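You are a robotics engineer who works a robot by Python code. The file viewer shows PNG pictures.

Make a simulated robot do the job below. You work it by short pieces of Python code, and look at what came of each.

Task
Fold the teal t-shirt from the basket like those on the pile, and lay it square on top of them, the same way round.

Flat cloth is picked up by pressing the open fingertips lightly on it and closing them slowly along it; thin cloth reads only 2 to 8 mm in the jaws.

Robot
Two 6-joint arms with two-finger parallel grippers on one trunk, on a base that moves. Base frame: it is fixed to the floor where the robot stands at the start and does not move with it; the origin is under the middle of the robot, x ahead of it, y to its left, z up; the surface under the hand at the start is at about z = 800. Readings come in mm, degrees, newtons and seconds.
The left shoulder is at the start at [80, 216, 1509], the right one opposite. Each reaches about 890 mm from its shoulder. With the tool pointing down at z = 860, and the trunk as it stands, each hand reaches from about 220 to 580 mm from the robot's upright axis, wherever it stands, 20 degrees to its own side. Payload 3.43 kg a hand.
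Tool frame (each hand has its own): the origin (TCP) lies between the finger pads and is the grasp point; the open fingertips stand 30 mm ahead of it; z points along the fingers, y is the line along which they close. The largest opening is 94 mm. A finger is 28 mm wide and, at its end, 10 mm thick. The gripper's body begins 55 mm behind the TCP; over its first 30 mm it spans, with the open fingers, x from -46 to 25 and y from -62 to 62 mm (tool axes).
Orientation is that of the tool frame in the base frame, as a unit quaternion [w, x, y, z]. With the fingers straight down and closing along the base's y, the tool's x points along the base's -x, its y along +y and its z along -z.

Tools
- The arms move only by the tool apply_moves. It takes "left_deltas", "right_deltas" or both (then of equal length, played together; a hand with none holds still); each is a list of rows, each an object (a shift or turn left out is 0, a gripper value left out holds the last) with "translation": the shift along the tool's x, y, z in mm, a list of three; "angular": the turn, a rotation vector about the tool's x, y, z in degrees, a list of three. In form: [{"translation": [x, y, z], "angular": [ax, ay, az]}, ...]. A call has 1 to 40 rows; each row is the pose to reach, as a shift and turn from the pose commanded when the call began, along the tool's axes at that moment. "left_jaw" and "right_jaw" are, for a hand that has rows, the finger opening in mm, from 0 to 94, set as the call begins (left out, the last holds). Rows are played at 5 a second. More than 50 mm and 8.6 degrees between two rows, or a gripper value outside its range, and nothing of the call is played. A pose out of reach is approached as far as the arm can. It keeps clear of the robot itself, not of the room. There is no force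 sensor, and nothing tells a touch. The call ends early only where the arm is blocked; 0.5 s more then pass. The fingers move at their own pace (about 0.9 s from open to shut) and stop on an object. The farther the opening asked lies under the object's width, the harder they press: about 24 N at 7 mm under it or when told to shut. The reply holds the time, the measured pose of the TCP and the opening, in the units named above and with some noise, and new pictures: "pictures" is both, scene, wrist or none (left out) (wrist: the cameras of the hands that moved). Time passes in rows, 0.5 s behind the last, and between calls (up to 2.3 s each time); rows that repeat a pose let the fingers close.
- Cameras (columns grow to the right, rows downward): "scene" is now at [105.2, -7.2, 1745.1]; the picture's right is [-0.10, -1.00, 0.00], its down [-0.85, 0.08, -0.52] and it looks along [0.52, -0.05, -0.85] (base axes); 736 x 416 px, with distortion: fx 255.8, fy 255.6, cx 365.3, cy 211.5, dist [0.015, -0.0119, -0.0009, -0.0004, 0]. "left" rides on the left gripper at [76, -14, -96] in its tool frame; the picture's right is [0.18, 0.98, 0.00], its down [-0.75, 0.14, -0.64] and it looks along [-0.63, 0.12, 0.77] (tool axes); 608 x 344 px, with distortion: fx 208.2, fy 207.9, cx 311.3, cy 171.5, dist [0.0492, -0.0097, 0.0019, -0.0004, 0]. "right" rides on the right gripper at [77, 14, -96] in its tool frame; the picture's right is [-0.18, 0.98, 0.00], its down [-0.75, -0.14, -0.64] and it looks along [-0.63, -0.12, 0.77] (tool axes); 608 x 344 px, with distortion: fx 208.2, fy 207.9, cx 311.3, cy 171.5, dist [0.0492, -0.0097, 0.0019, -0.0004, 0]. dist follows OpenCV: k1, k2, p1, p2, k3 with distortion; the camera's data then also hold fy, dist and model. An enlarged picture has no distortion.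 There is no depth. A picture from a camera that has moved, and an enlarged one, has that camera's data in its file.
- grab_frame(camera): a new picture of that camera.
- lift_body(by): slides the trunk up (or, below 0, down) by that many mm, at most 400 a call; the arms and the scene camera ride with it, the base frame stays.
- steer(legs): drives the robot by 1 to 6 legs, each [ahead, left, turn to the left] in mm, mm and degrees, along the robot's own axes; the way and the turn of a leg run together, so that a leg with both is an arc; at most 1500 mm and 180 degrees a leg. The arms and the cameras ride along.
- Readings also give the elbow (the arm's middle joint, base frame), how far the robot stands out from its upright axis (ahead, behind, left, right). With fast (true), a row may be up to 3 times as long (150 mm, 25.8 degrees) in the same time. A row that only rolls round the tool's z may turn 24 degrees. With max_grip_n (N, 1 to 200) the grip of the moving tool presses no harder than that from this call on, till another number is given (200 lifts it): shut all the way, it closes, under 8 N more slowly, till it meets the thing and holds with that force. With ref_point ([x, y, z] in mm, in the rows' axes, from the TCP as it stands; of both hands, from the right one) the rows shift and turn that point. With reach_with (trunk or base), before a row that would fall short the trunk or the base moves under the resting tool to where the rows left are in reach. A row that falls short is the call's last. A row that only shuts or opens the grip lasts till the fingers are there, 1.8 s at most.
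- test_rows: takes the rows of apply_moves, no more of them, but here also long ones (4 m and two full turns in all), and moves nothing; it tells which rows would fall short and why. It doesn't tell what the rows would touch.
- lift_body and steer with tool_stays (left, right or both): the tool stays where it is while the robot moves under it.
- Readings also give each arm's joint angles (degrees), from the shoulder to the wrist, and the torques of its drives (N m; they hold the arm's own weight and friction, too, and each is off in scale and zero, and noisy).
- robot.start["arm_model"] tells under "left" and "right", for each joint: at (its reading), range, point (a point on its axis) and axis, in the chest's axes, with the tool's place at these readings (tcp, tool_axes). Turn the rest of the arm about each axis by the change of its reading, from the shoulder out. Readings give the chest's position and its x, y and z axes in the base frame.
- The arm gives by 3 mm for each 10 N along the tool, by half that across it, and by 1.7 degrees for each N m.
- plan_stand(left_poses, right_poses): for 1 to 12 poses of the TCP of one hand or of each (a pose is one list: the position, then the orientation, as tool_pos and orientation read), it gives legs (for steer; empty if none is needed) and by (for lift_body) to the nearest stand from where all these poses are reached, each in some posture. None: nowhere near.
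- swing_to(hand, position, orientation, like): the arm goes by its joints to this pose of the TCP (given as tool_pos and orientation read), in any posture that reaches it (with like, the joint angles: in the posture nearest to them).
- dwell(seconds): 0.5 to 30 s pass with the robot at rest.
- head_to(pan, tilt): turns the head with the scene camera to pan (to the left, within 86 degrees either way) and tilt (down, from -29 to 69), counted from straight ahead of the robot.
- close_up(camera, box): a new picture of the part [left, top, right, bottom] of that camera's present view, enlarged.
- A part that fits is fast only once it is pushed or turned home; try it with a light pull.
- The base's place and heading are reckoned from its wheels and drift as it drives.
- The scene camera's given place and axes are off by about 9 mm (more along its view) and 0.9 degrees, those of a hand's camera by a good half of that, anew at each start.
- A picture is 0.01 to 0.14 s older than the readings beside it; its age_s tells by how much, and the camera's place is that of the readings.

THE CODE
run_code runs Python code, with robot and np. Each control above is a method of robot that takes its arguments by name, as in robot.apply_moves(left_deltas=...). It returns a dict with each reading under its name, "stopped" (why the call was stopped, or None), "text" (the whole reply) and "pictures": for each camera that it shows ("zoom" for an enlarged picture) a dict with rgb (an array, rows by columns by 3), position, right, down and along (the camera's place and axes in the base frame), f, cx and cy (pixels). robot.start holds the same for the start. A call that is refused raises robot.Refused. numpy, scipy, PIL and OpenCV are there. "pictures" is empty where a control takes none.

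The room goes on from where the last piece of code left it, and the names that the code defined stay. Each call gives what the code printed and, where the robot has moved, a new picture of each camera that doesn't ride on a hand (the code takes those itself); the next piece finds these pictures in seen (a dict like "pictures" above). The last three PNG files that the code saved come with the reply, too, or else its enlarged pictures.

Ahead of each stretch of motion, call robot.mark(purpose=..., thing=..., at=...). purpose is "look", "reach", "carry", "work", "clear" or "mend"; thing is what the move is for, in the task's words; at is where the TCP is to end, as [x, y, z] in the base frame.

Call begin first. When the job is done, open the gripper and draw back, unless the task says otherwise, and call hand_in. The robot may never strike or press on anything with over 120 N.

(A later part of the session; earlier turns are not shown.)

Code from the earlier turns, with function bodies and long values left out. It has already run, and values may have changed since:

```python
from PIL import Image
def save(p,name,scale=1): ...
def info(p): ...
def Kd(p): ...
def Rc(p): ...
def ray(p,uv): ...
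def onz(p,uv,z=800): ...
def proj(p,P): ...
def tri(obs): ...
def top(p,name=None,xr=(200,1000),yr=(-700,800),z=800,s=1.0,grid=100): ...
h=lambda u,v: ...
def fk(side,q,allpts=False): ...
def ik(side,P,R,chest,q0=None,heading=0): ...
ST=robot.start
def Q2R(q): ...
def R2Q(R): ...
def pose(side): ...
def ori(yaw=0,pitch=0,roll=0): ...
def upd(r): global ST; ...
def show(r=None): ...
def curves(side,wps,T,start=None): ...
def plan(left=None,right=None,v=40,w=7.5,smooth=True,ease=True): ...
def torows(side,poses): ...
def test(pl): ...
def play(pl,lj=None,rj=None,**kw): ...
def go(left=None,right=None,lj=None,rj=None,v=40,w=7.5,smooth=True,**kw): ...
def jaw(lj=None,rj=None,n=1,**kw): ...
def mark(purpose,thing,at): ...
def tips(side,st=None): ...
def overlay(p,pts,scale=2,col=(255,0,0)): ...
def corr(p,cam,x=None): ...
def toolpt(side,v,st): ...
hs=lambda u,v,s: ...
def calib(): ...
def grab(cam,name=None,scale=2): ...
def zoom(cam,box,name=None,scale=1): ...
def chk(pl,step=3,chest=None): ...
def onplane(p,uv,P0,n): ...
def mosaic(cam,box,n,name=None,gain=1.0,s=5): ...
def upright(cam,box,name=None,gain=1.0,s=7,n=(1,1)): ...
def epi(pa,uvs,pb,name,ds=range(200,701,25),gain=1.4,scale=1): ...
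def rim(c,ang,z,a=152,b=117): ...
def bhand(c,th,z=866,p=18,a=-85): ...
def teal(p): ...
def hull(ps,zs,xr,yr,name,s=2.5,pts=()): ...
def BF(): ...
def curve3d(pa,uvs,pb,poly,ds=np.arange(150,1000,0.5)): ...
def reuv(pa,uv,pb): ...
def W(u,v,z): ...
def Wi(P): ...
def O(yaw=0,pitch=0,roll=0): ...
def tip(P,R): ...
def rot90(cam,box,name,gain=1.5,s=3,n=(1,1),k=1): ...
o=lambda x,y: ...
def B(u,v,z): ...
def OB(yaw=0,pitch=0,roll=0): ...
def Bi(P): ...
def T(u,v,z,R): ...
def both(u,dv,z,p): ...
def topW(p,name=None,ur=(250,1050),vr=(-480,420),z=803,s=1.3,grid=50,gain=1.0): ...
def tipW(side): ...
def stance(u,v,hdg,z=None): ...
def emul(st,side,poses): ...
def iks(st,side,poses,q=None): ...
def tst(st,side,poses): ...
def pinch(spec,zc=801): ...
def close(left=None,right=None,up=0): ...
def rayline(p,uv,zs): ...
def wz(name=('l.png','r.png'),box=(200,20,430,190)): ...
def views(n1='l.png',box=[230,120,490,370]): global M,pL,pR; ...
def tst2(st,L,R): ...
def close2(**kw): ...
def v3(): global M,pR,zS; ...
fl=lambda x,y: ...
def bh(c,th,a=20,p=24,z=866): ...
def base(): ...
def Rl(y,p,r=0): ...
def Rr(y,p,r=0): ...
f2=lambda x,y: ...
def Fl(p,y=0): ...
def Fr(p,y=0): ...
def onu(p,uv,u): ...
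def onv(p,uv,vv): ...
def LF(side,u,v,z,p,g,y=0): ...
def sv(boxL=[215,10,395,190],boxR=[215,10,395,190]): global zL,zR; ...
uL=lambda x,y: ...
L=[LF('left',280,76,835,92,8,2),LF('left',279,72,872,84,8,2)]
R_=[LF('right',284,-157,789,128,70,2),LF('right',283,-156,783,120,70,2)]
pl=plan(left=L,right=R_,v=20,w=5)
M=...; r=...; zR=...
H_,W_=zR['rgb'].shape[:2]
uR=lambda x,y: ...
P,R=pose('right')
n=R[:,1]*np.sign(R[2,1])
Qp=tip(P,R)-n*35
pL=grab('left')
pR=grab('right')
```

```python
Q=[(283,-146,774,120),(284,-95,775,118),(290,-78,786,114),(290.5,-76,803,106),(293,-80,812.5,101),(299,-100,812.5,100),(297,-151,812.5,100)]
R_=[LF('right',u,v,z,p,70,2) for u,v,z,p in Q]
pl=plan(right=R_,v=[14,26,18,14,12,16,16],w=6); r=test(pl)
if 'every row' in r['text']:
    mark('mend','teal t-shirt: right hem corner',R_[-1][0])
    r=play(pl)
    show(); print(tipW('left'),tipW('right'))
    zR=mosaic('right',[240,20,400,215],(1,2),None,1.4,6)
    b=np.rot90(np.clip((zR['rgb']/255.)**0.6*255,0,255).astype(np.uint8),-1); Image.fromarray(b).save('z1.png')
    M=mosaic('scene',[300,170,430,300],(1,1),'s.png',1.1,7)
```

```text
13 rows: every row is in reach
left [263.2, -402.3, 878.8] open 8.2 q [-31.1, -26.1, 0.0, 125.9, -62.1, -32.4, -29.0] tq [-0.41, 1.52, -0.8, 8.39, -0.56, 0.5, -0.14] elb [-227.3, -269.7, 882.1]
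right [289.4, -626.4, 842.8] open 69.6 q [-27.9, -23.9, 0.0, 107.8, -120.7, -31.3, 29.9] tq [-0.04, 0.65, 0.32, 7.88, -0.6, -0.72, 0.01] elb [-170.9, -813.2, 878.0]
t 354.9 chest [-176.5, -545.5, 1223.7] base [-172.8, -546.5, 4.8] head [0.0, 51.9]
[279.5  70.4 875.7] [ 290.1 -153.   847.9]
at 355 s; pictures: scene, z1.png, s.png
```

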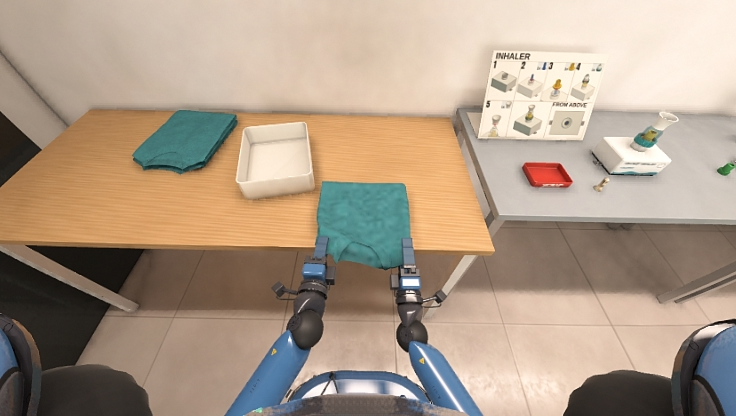

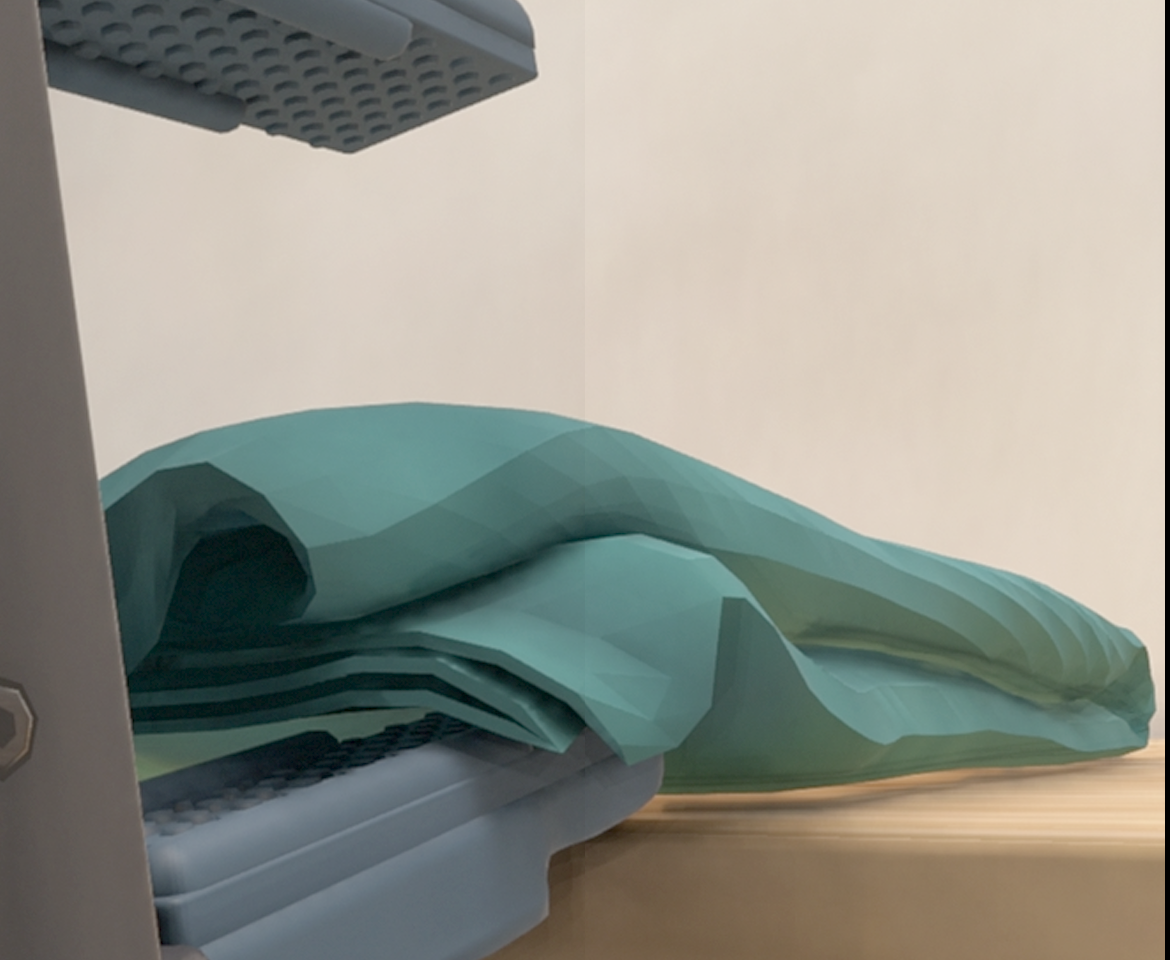

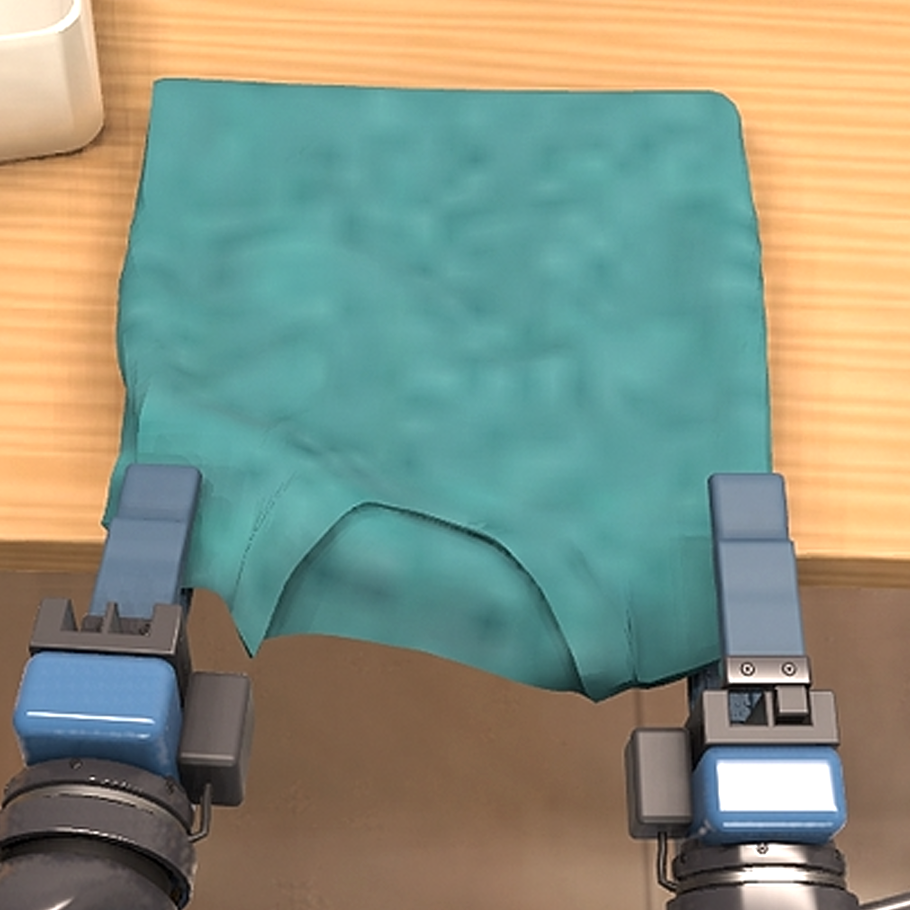

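```python
mark('reach','teal t-shirt: open end of the folded shirt',LF('right',296,-157,814,99,8,2)[0])
r=play({'right':[LF('right',296,-153-4*min(1,2*f),814,99,70-62*f,2) for f in(.15,.45,.8,1,1)]},rj=0)
show(); print(tipW('left'),tipW('right'))
zR=mosaic('right',[220,20,380,215],(1,2),None,1.4,6)
b=np.rot90(np.clip((zR['rgb']/255.)**0.6*255,0,255).astype(np.uint8),-1); Image.fromarray(b).save('z1.png')
M=mosaic('scene',[300,170,430,300],(1,1),'s.png',1.1,7); topW(M,'t1.png',(200,660),(-260,200),820,2,20)
```

```text
left [263.3, -402.3, 878.8] open 8.2 q [-31.1, -26.1, 0.0, 125.9, -62.1, -32.4, -29.0] tq [-0.26, 1.39, -0.94, 8.39, -0.53, 0.54, -0.14] elb [-227.3, -269.7, 882.1]
right [294.1, -631.3, 812.9] open 11.0 q [-26.1, -22.7, 0.0, 102.1, -127.4, -31.7, 37.6] tq [-0.62, 0.87, 0.24, 7.58, -0.57, -0.92, -0.02] elb [-171.4, -807.5, 876.3]
t 357.7 chest [-176.5, -545.5, 1223.7] base [-172.8, -546.5, 4.8] head [0.0, 51.9]
[279.6  70.4 875.7] [ 294.5 -158.2  817.6]
at 358 s; pictures: scene, z1.png, s.png, t1.png
```

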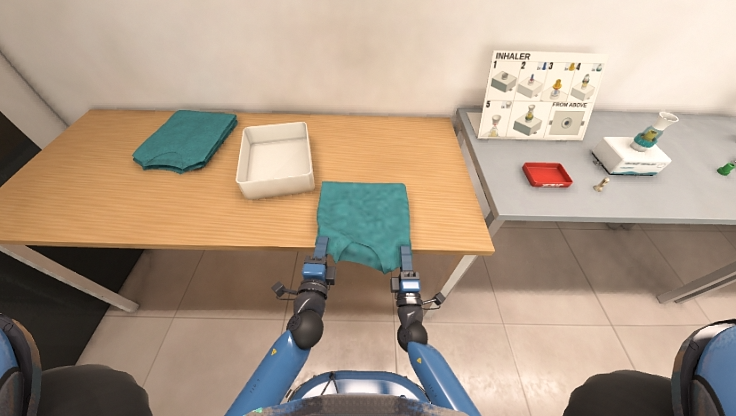

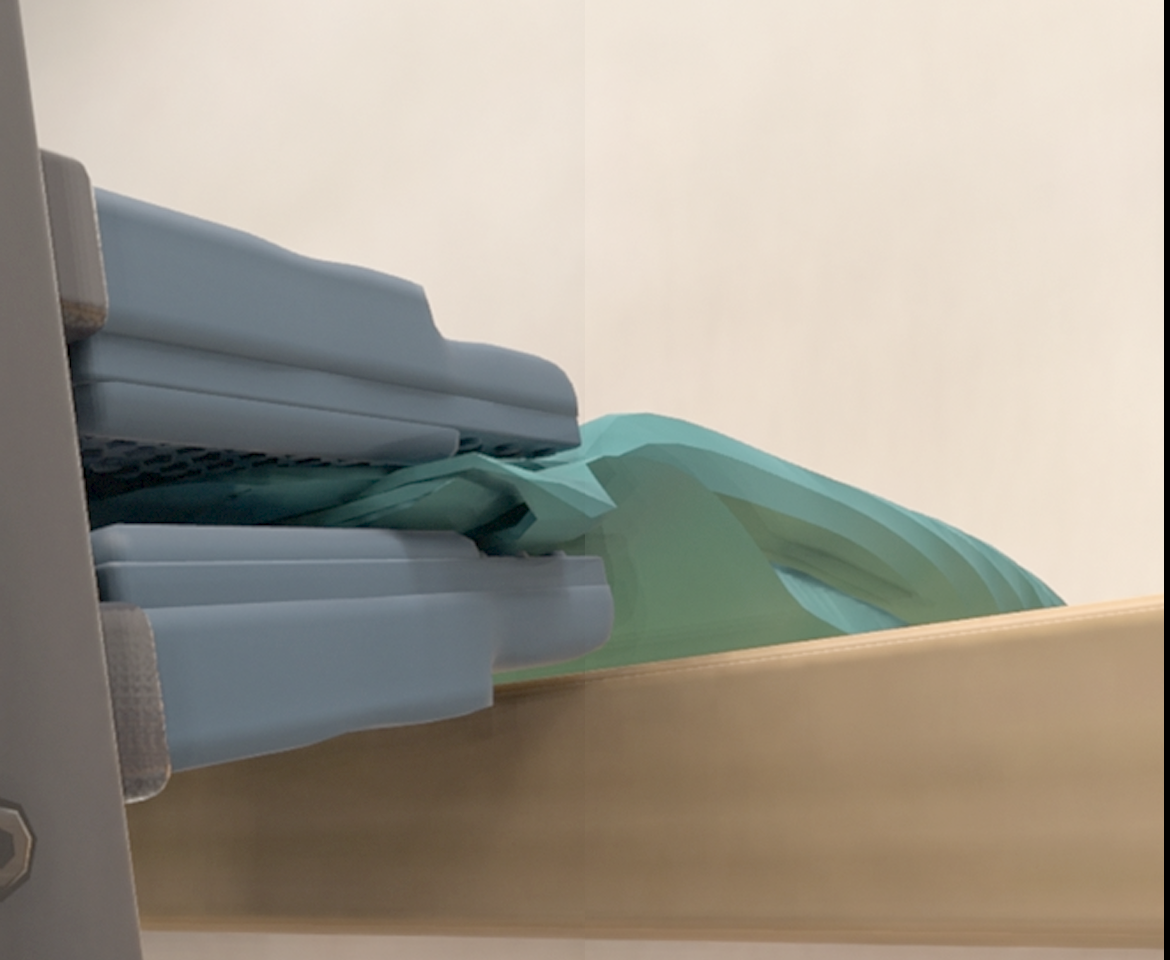

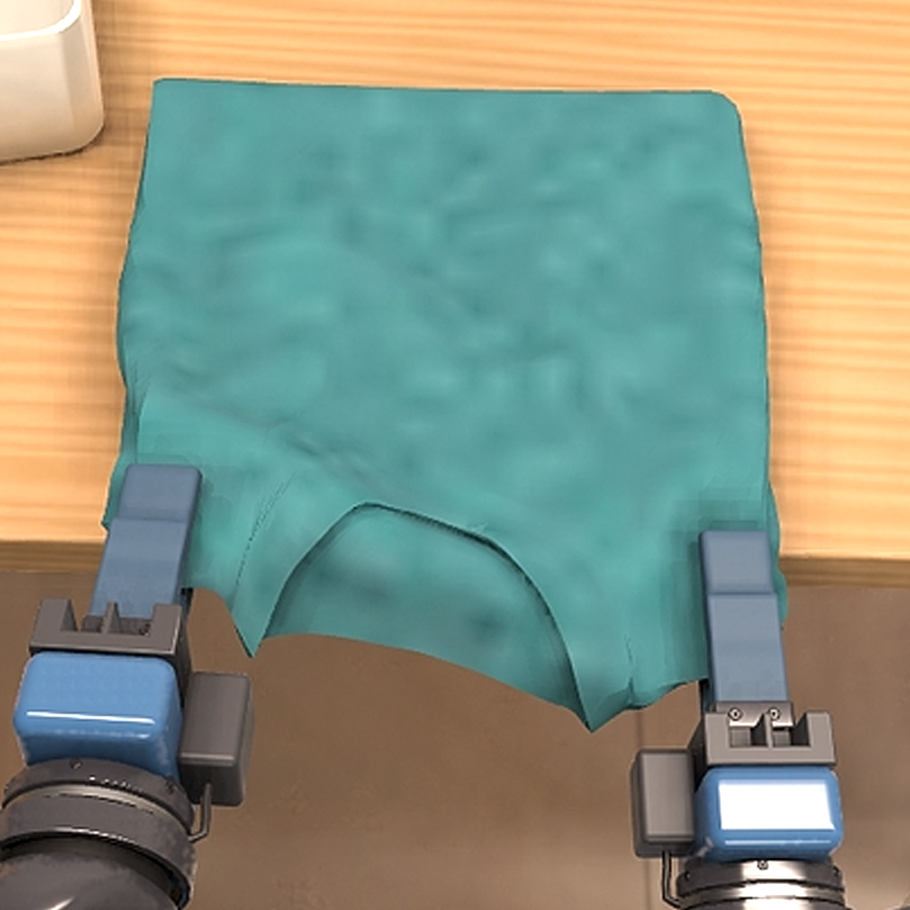

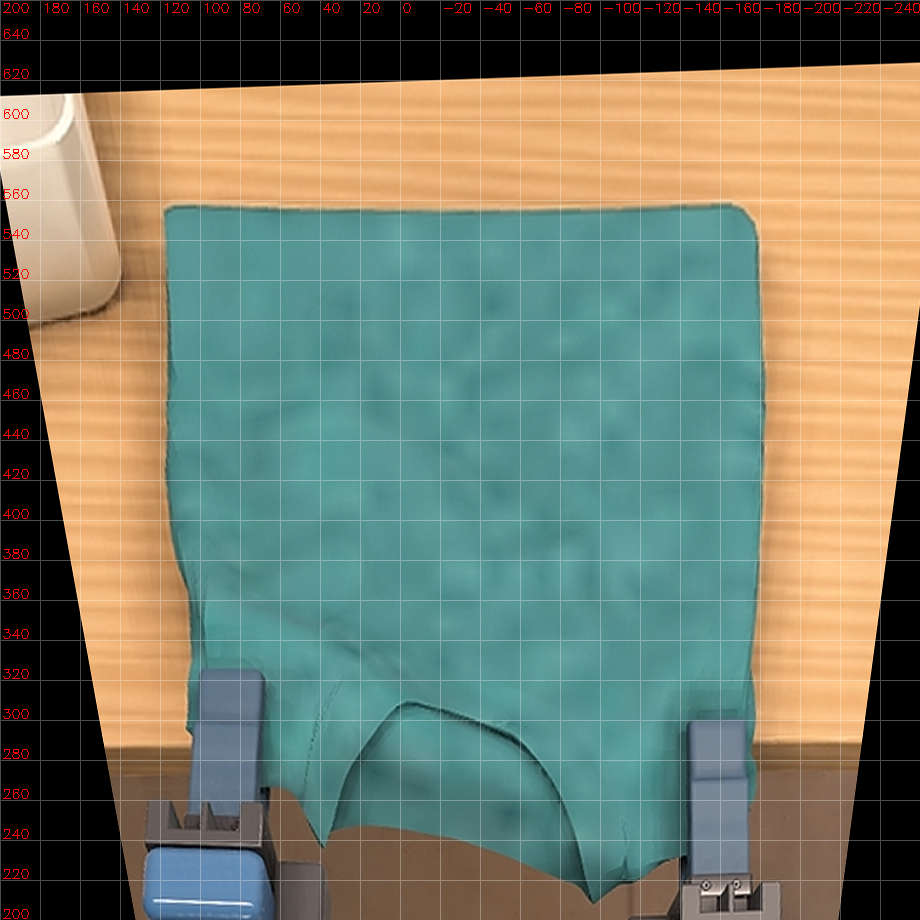

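```python
L=[T(298,74,905,Fl(80,2)),T(365,76,985,Fl(66,1)),T(440,76,1062,Fl(54,0))]
R_=[T(314,-160,893,Fr(82,2)),T(378,-159,972,Fr(66,1)),T(445,-159,1043,Fr(54,0))]
pl=plan(left=L,right=R_,v=[24,32,32],w=6); r=test(pl)
if 'every row' in r['text']:
    mark('carry','teal t-shirt, folded',T(665,800,852,Fl(58))[0])
    r=play(pl)
    r=upd(robot.lift_body(by=175))
    show(); print(tipW('left'),tipW('right'))
    pS=grab('scene')
    M=mosaic('scene',[260,100,470,300],(2,2),'s.png',1.1,5)
    pL=grab('left'); pR=grab('right')
    Image.fromarray(np.hstack([np.rot90(pL['rgb'],1),np.rot90(pR['rgb'],-1)])).resize((1376,1216),Image.BICUBIC).save('l.png')
```

```text
12 rows: every row is in reach
left [431.1, -386.9, 1253.0] open 8.1 q [-15.7, 30.4, 0.0, 124.1, -12.0, -101.2, -83.8] tq [-0.15, 15.64, -0.85, 5.24, -0.13, 0.97, -0.14] elb [95.9, -364.7, 1103.9]
right [451.1, -620.0, 1237.5] open 11.0 q [-14.1, 27.6, 0.0, 124.4, -12.5, -98.5, -83.1] tq [-0.23, 9.7, 0.18, 4.95, -0.21, 0.88, -0.08] elb [110.7, -689.4, 1095.8]
t 363.5 chest [-175.0, -546.6, 1397.5] base [-172.8, -546.5, 4.8] head [0.0, 51.9]
[ 442.4   75.3 1235.3] [ 446.6 -158.7 1219.9]
at 367 s; pictures: scene, s.png, l.png
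```

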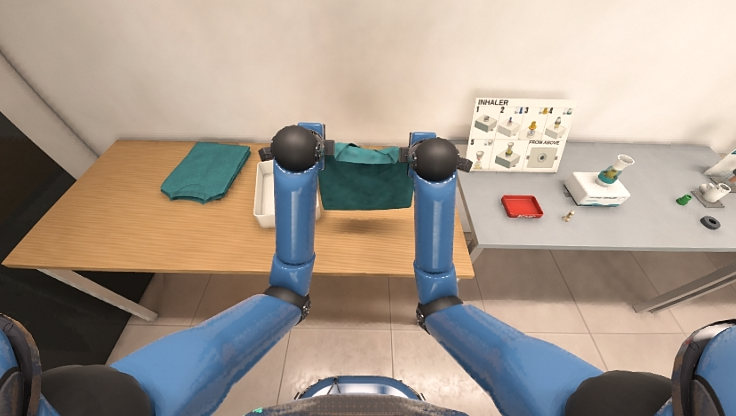

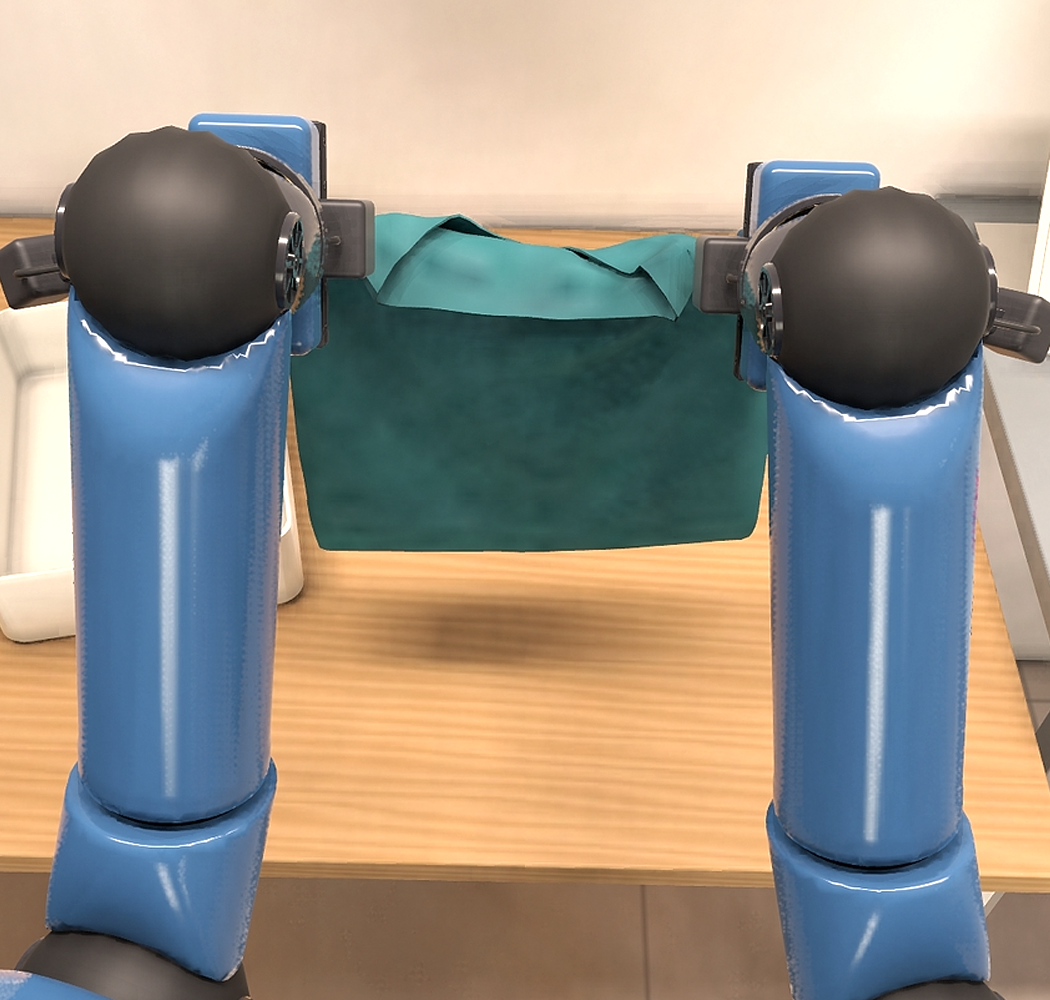

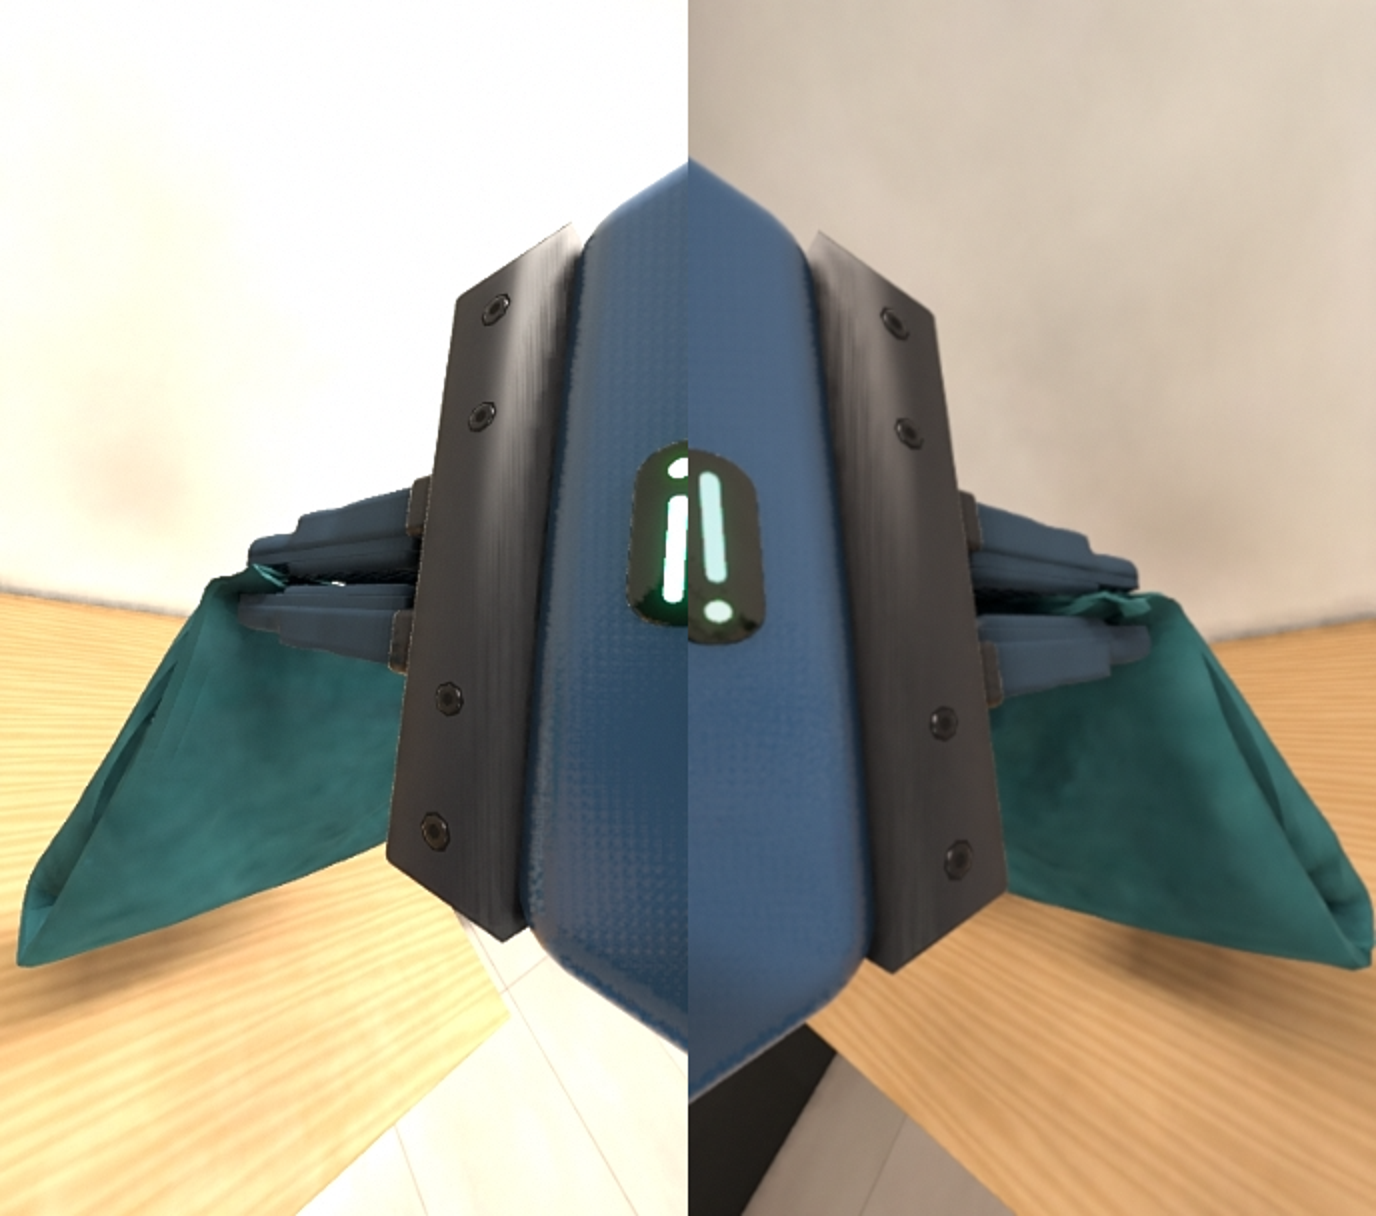

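```python
X,e=tri([(M,(322,548)),(pL,(607-482,10))]); print('L bottom',Wi(X).round(1),e)
X,e=tri([(M,(750,540)),(pR,(482,2))]); print('R bottom',Wi(X).round(1),e)
Mp=mosaic('scene',[150,130,262,215],(1,1),'s.png',1.1,8); topW(Mp,'t2.png',(540,1040),(480,900),836,2.0,20)
```

```text
L bottom [446.9  98.2 970.4] [0.8, 0.8]
R bottom [ 465.8 -190.4  968.1] [1.5, 1.5]
at 368 s; pictures: s.png, t2.png
```

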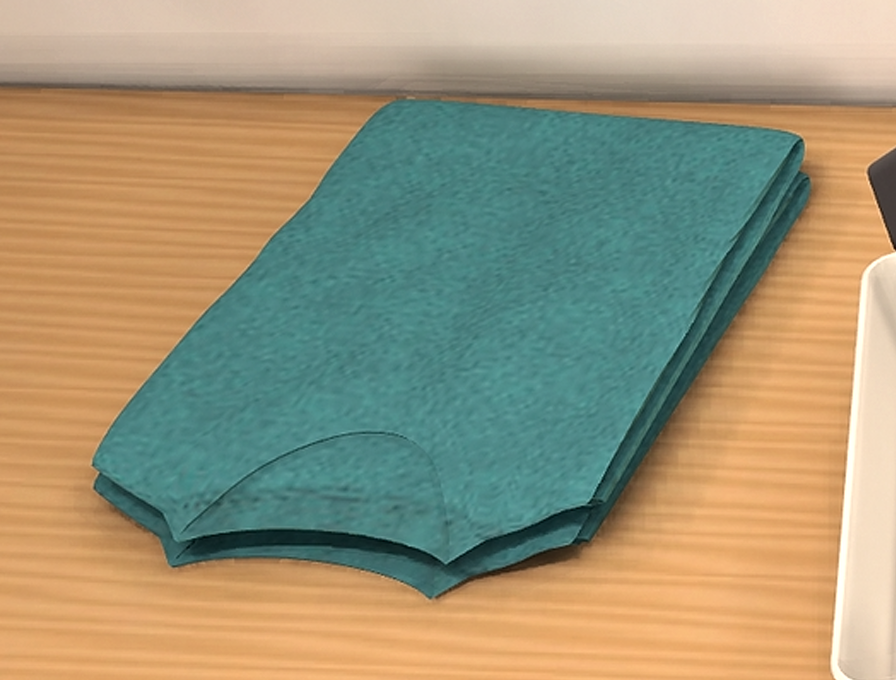

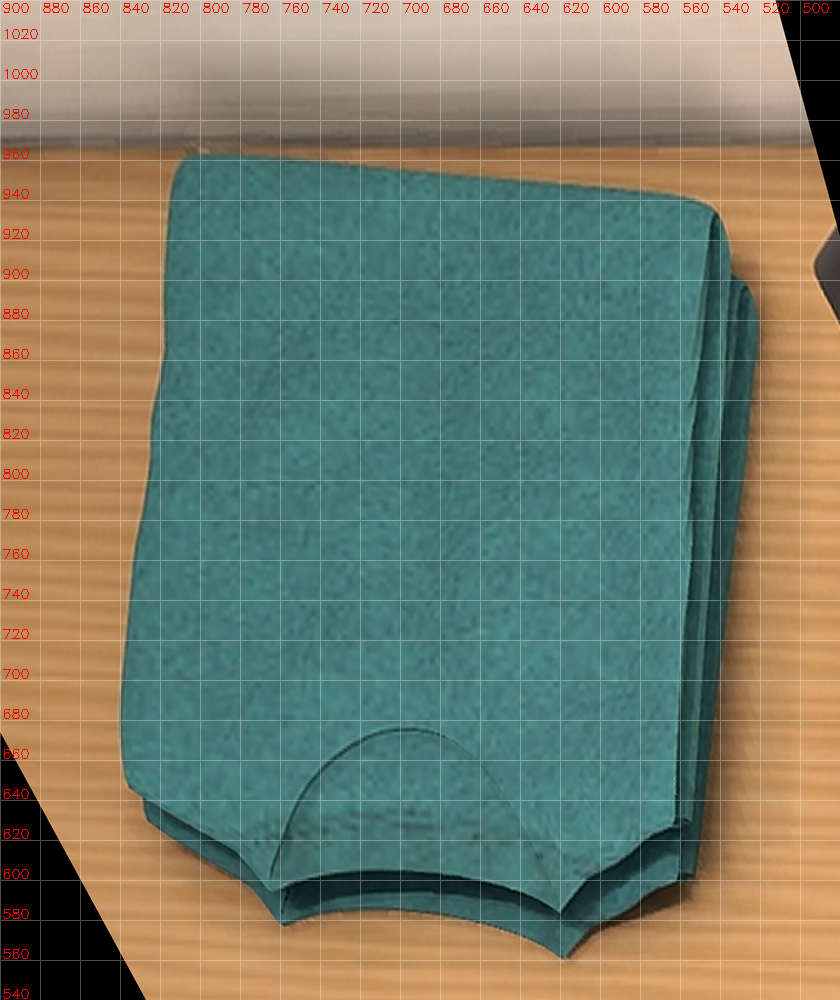

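```python
show()
```

```text
left [431.1, -386.9, 1253.0] open 8.1 q [-15.7, 30.4, 0.0, 124.1, -12.0, -101.2, -83.8] tq [-0.15, 15.64, -0.85, 5.24, -0.13, 0.97, -0.14] elb [95.9, -364.7, 1103.9]
right [451.1, -620.0, 1237.5] open 11.0 q [-14.1, 27.6, 0.0, 124.4, -12.5, -98.5, -83.1] tq [-0.23, 9.7, 0.18, 4.95, -0.21, 0.88, -0.08] elb [110.7, -689.4, 1095.8]
t 363.5 chest [-175.0, -546.6, 1397.5] base [-172.8, -546.5, 4.8] head [0.0, 51.9]
at 368 s; pictures: none, as the robot has not moved
```

```python
p=grab('scene','s.png',2)
print(base(),tipW('left'),tipW('right'))
pL=grab('left'); pR=grab('right')
Image.fromarray(np.hstack([np.rot90(pL['rgb'],1),np.rot90(pR['rgb'],-1)])).resize((1376,1216),Image.BICUBIC).save('l.png')
```

```text
(array([-195.2,  -42.8]), 0.9) [ 442.4   75.3 1235.3] [ 446.6 -158.7 1219.9]
at 368 s; pictures: s.png, l.png
```

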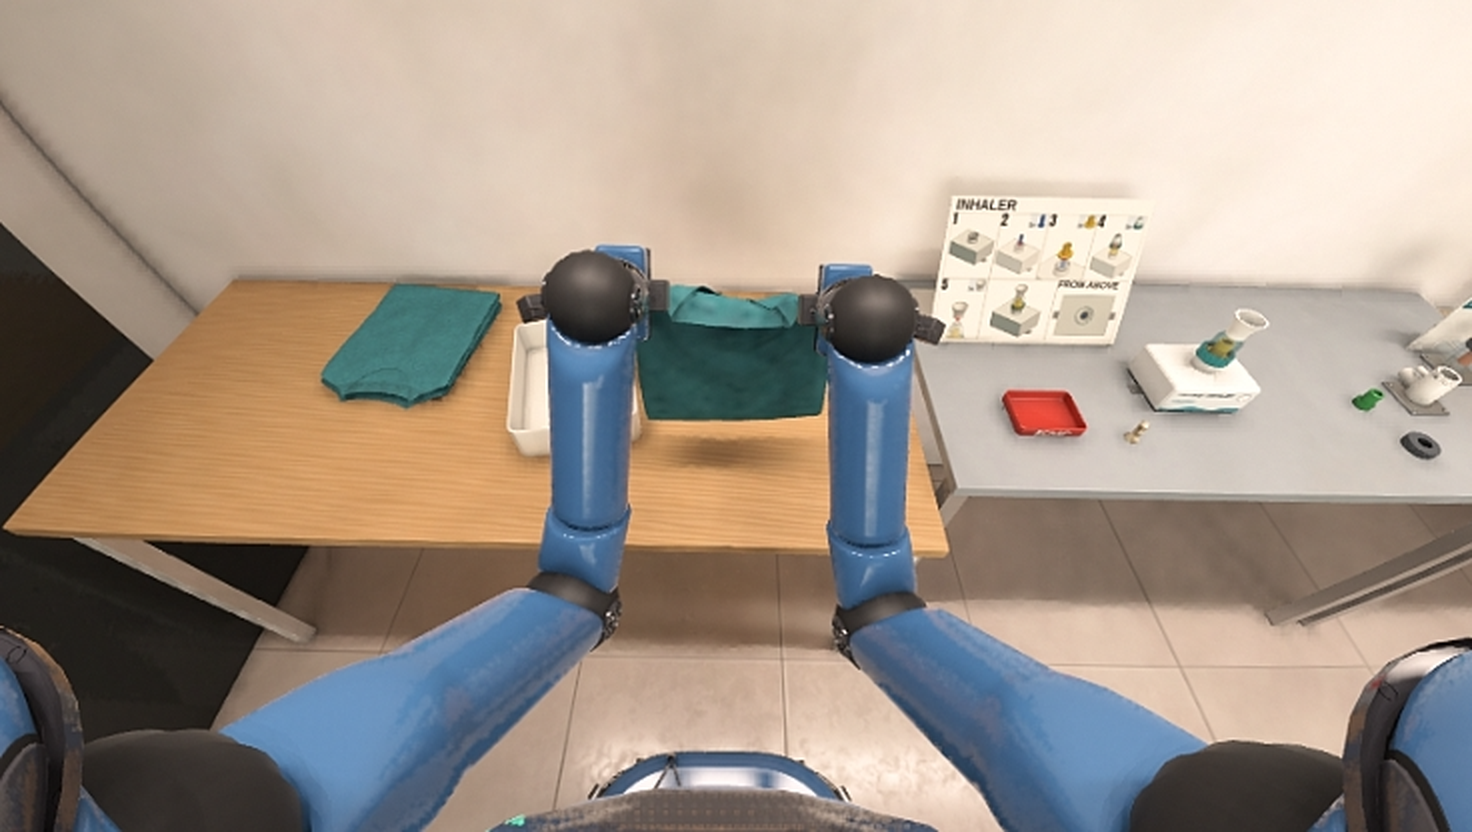

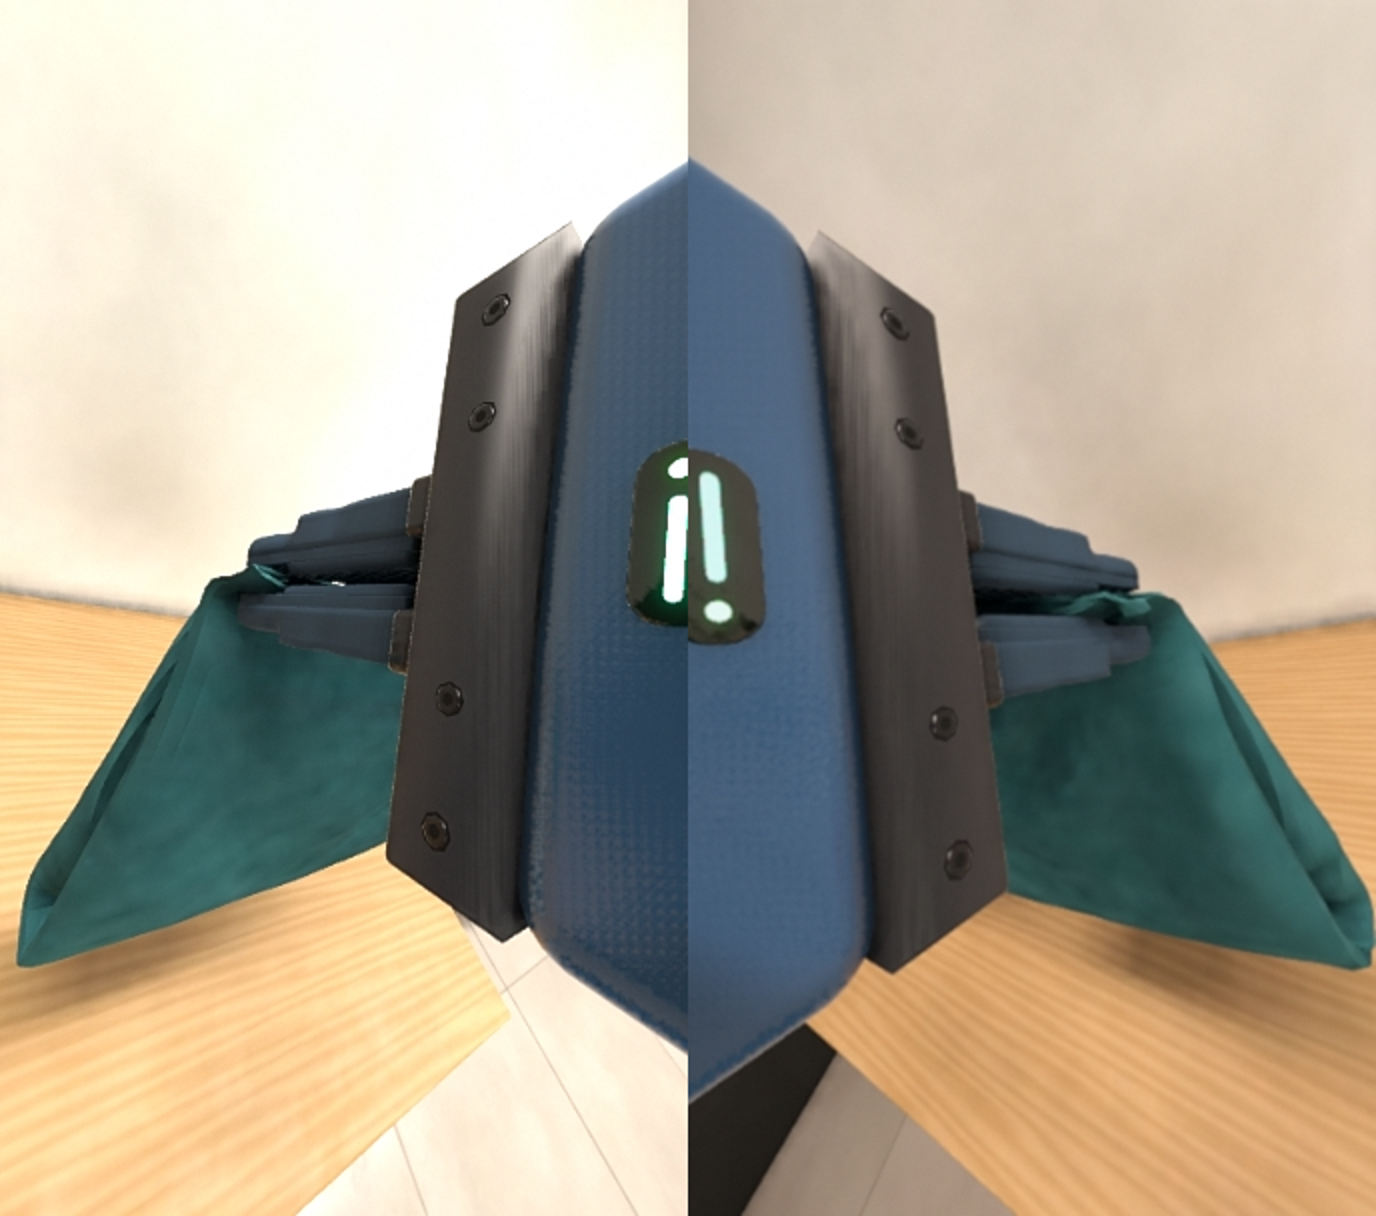

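```python
print(Wi(onz(p,[(305/2,550/2),(210/2,740/2),(305/2,640/2)],0)[0]),Wi(onz(p,[(210/2,740/2)],0)[0]),Wi(onz(p,[(305/2,640/2)],0)[0]))
psi=-4.5
ax=np.array([np.cos(np.radians(psi)),np.sin(np.radians(psi))]); lt=np.array([-ax[1],ax[0]])
C=np.array([772,688])
def PL(a,b,z,p,side,y=0):
    q=C+a*ax+b*lt
    return T(q[0],q[1],z,O(psi+y,p,-90 if side=='left' else 90))
st=stance(95,735,psi)
L=[PL(160,117,1150,54,'left'),PL(160,117,1100,54,'left'),PL(30,117,950,54,'left'),PL(-100,117,850,55,'left'),PL(-180,117,900,55,'left')]
Rr=[PL(165,-117,1135,54,'right'),PL(165,-117,1085,54,'right'),PL(45,-117,945,54,'right'),PL(-85,-117,850,55,'right'),PL(-170,-117,900,55,'right')]
print(tst2(st,L,Rr))
print(iks(st,'left',L)); print(iks(st,'right',Rr))
print(ST['text'][:1500])
```

```text
[ 610.53257353 1386.85672965    0.        ] [ 5.60102236e+01  1.35876039e+03 -2.27373675e-13] [3.24235693e+02 1.23452426e+03 2.27373675e-13]
every row is in reach
left [ 941.  792. 1150.] [ -9.2  44.6   0.   74.5  -8.2 -65.7 -81.2] 0.0 elbow [ 465.  877. 1166.]
left [ 941.  792. 1100.] [ -9.2  41.6   0.   70.7  -8.7 -59.  -80. ] 0.0 elbow [ 452.  880. 1152.]
left [811. 802. 950.] [-11.9  15.1   0.   87.  -12.7 -49.4 -74.6] 0.0 elbow [ 316.  907. 1057.]
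left [681. 812. 850.] [-16.8  -5.2   0.   93.1 -23.5 -36.4 -60.9] 0.0 elbow [ 196.  942. 1033.]
left [602. 819. 900.] [-22.2 -17.7   0.  113.2 -25.7 -45.6 -58.2] 0.0 elbow [ 125.  977. 1041.]
None
right [ 927.  558. 1135.] [-10.4  44.8   0.   71.2  -9.4 -62.8 -79.5] 0.0 elbow [ 438.  543. 1167.]
right [ 927.  558. 1085.] [-10.4  42.2   0.   66.8 -10.1 -55.9 -78.2] 0.0 elbow [ 427.  542. 1154.]
right [808. 568. 945.] [-13.   17.9   0.   82.1 -14.3 -47.6 -72.5] 0.0 elbow [ 302.  535. 1064.]
right [678. 578. 850.] [-18.1  -2.3   0.   90.1 -25.1 -36.8 -58.8] 0.0 elbow [ 179.  519. 1034.]
right [593. 585. 900.] [-23.9 -15.5   0.  111.4 -27.1 -46.8 -56.4] 0.0 elbow [ 100.  494. 1039.]
None
time_s: 363.5
left_tool_pos: [431.1, -386.9, 1253.0]
left_orientation: [0.309, 0.61, 0.651, 0.33]
left_opening: 8.1
left_joint angles: [-15.7, 30.4, 0.0, 124.1, -12.0, -101.2, -83.8]
left_joint torques: [-0.15, 15.64, -0.85, 5.24, -0.13, 0.97, -0.14]
left_elbow: [95.9, -364.7, 1103.9]
right_tool_pos: [451.1, -620.0, 1237.5]
right_orientation: [-0.331, 0.651, -0.608, 0.313]
right_opening: 11.0
right_joint angles: [-14.1, 27.6, 0.0, 124.4, -12.5, -98.5, -83.1]
right_joint torques: [-0.23, 9.7, 0.18, 4.95, -0.21, 0.88, -0.08]
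right_elbow: [110.7, -689.4, 1095.8]
trunk travel left (down, up): [-731.0, 109.0]
robot x, y, heading: [-172.8, -546.5, 4.8]
stands out: [652.0, 359.0, 330.0, 342.0]
chest position: [-175.0, -546.6, 1397.5]
chest axes: [[0.9965, 0.0834, -0.0007], [-0.0834, 0.9965, 0.0], [0.0007, 0.0001, 1.0]]
head pan, tilt: [0.0, 51.9]
at 368 s; pictures: scene
```

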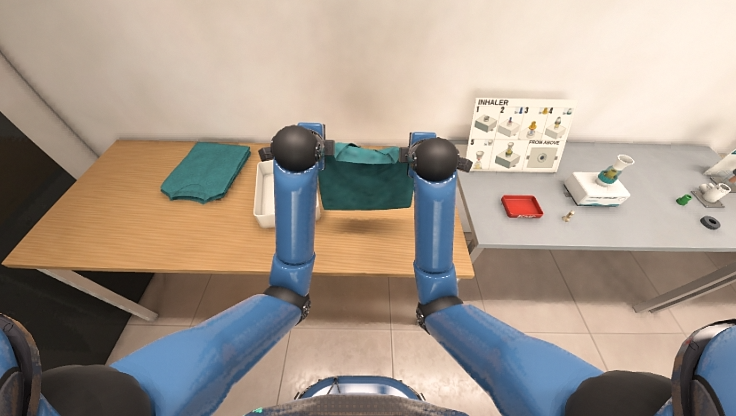

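```python
def r2(a): a=np.radians(a); return np.array([[np.cos(a),-np.sin(a)],[np.sin(a),np.cos(a)]])
b,h=base(); tgt=np.array([90,738]); th=psi-h
leg=r2(-th/2)@r2(-h)@(tgt-b); print(leg,th)
mid=(np.array(pose('left')[0])+np.array(pose('right')[0]))/2
q=tgt+r2(th)@(Wi(mid)[:2]-b)
mark('carry','teal t-shirt',W(q[0],q[1],mid[2]))
r=upd(robot.steer(legs=[[float(leg[0]),float(leg[1]),float(th)]]))
show(); print(base(),tipW('left'),tipW('right'))
p=grab('scene','s.png',2)
pL=grab('left'); pR=grab('right')
Image.fromarray(np.hstack([np.rot90(pL['rgb'],1),np.rot90(pR['rgb'],-1)])).resize((1376,1216),Image.BICUBIC).save('l.png')
```

```text
[260.53375033 789.37307082] -5.4
left [686.2, 346.0, 1254.3] open 8.1 q [-15.7, 30.4, 0.0, 124.2, -12.0, -101.4, -83.8] tq [-0.35, 15.32, -0.83, 4.96, -0.21, 1.02, -0.13] elb [359.6, 403.9, 1103.6]
right [685.4, 111.6, 1236.2] open 11.0 q [-14.1, 27.6, 0.0, 124.4, -12.4, -98.5, -83.2] tq [0.06, 9.56, 0.07, 5.42, -0.07, 1.02, -0.04] elb [338.9, 79.2, 1091.4]
t 372.5 chest [68.7, 247.3, 1397.3] base [67.3, 252.8, -0.8] head [0.0, 51.9]
(array([ 98.7, 738.3]), -4.7) [ 746.6  786.7 1236.6] [ 730.   552.8 1218.7]
at 373 s; pictures: scene, s.png, l.png
```

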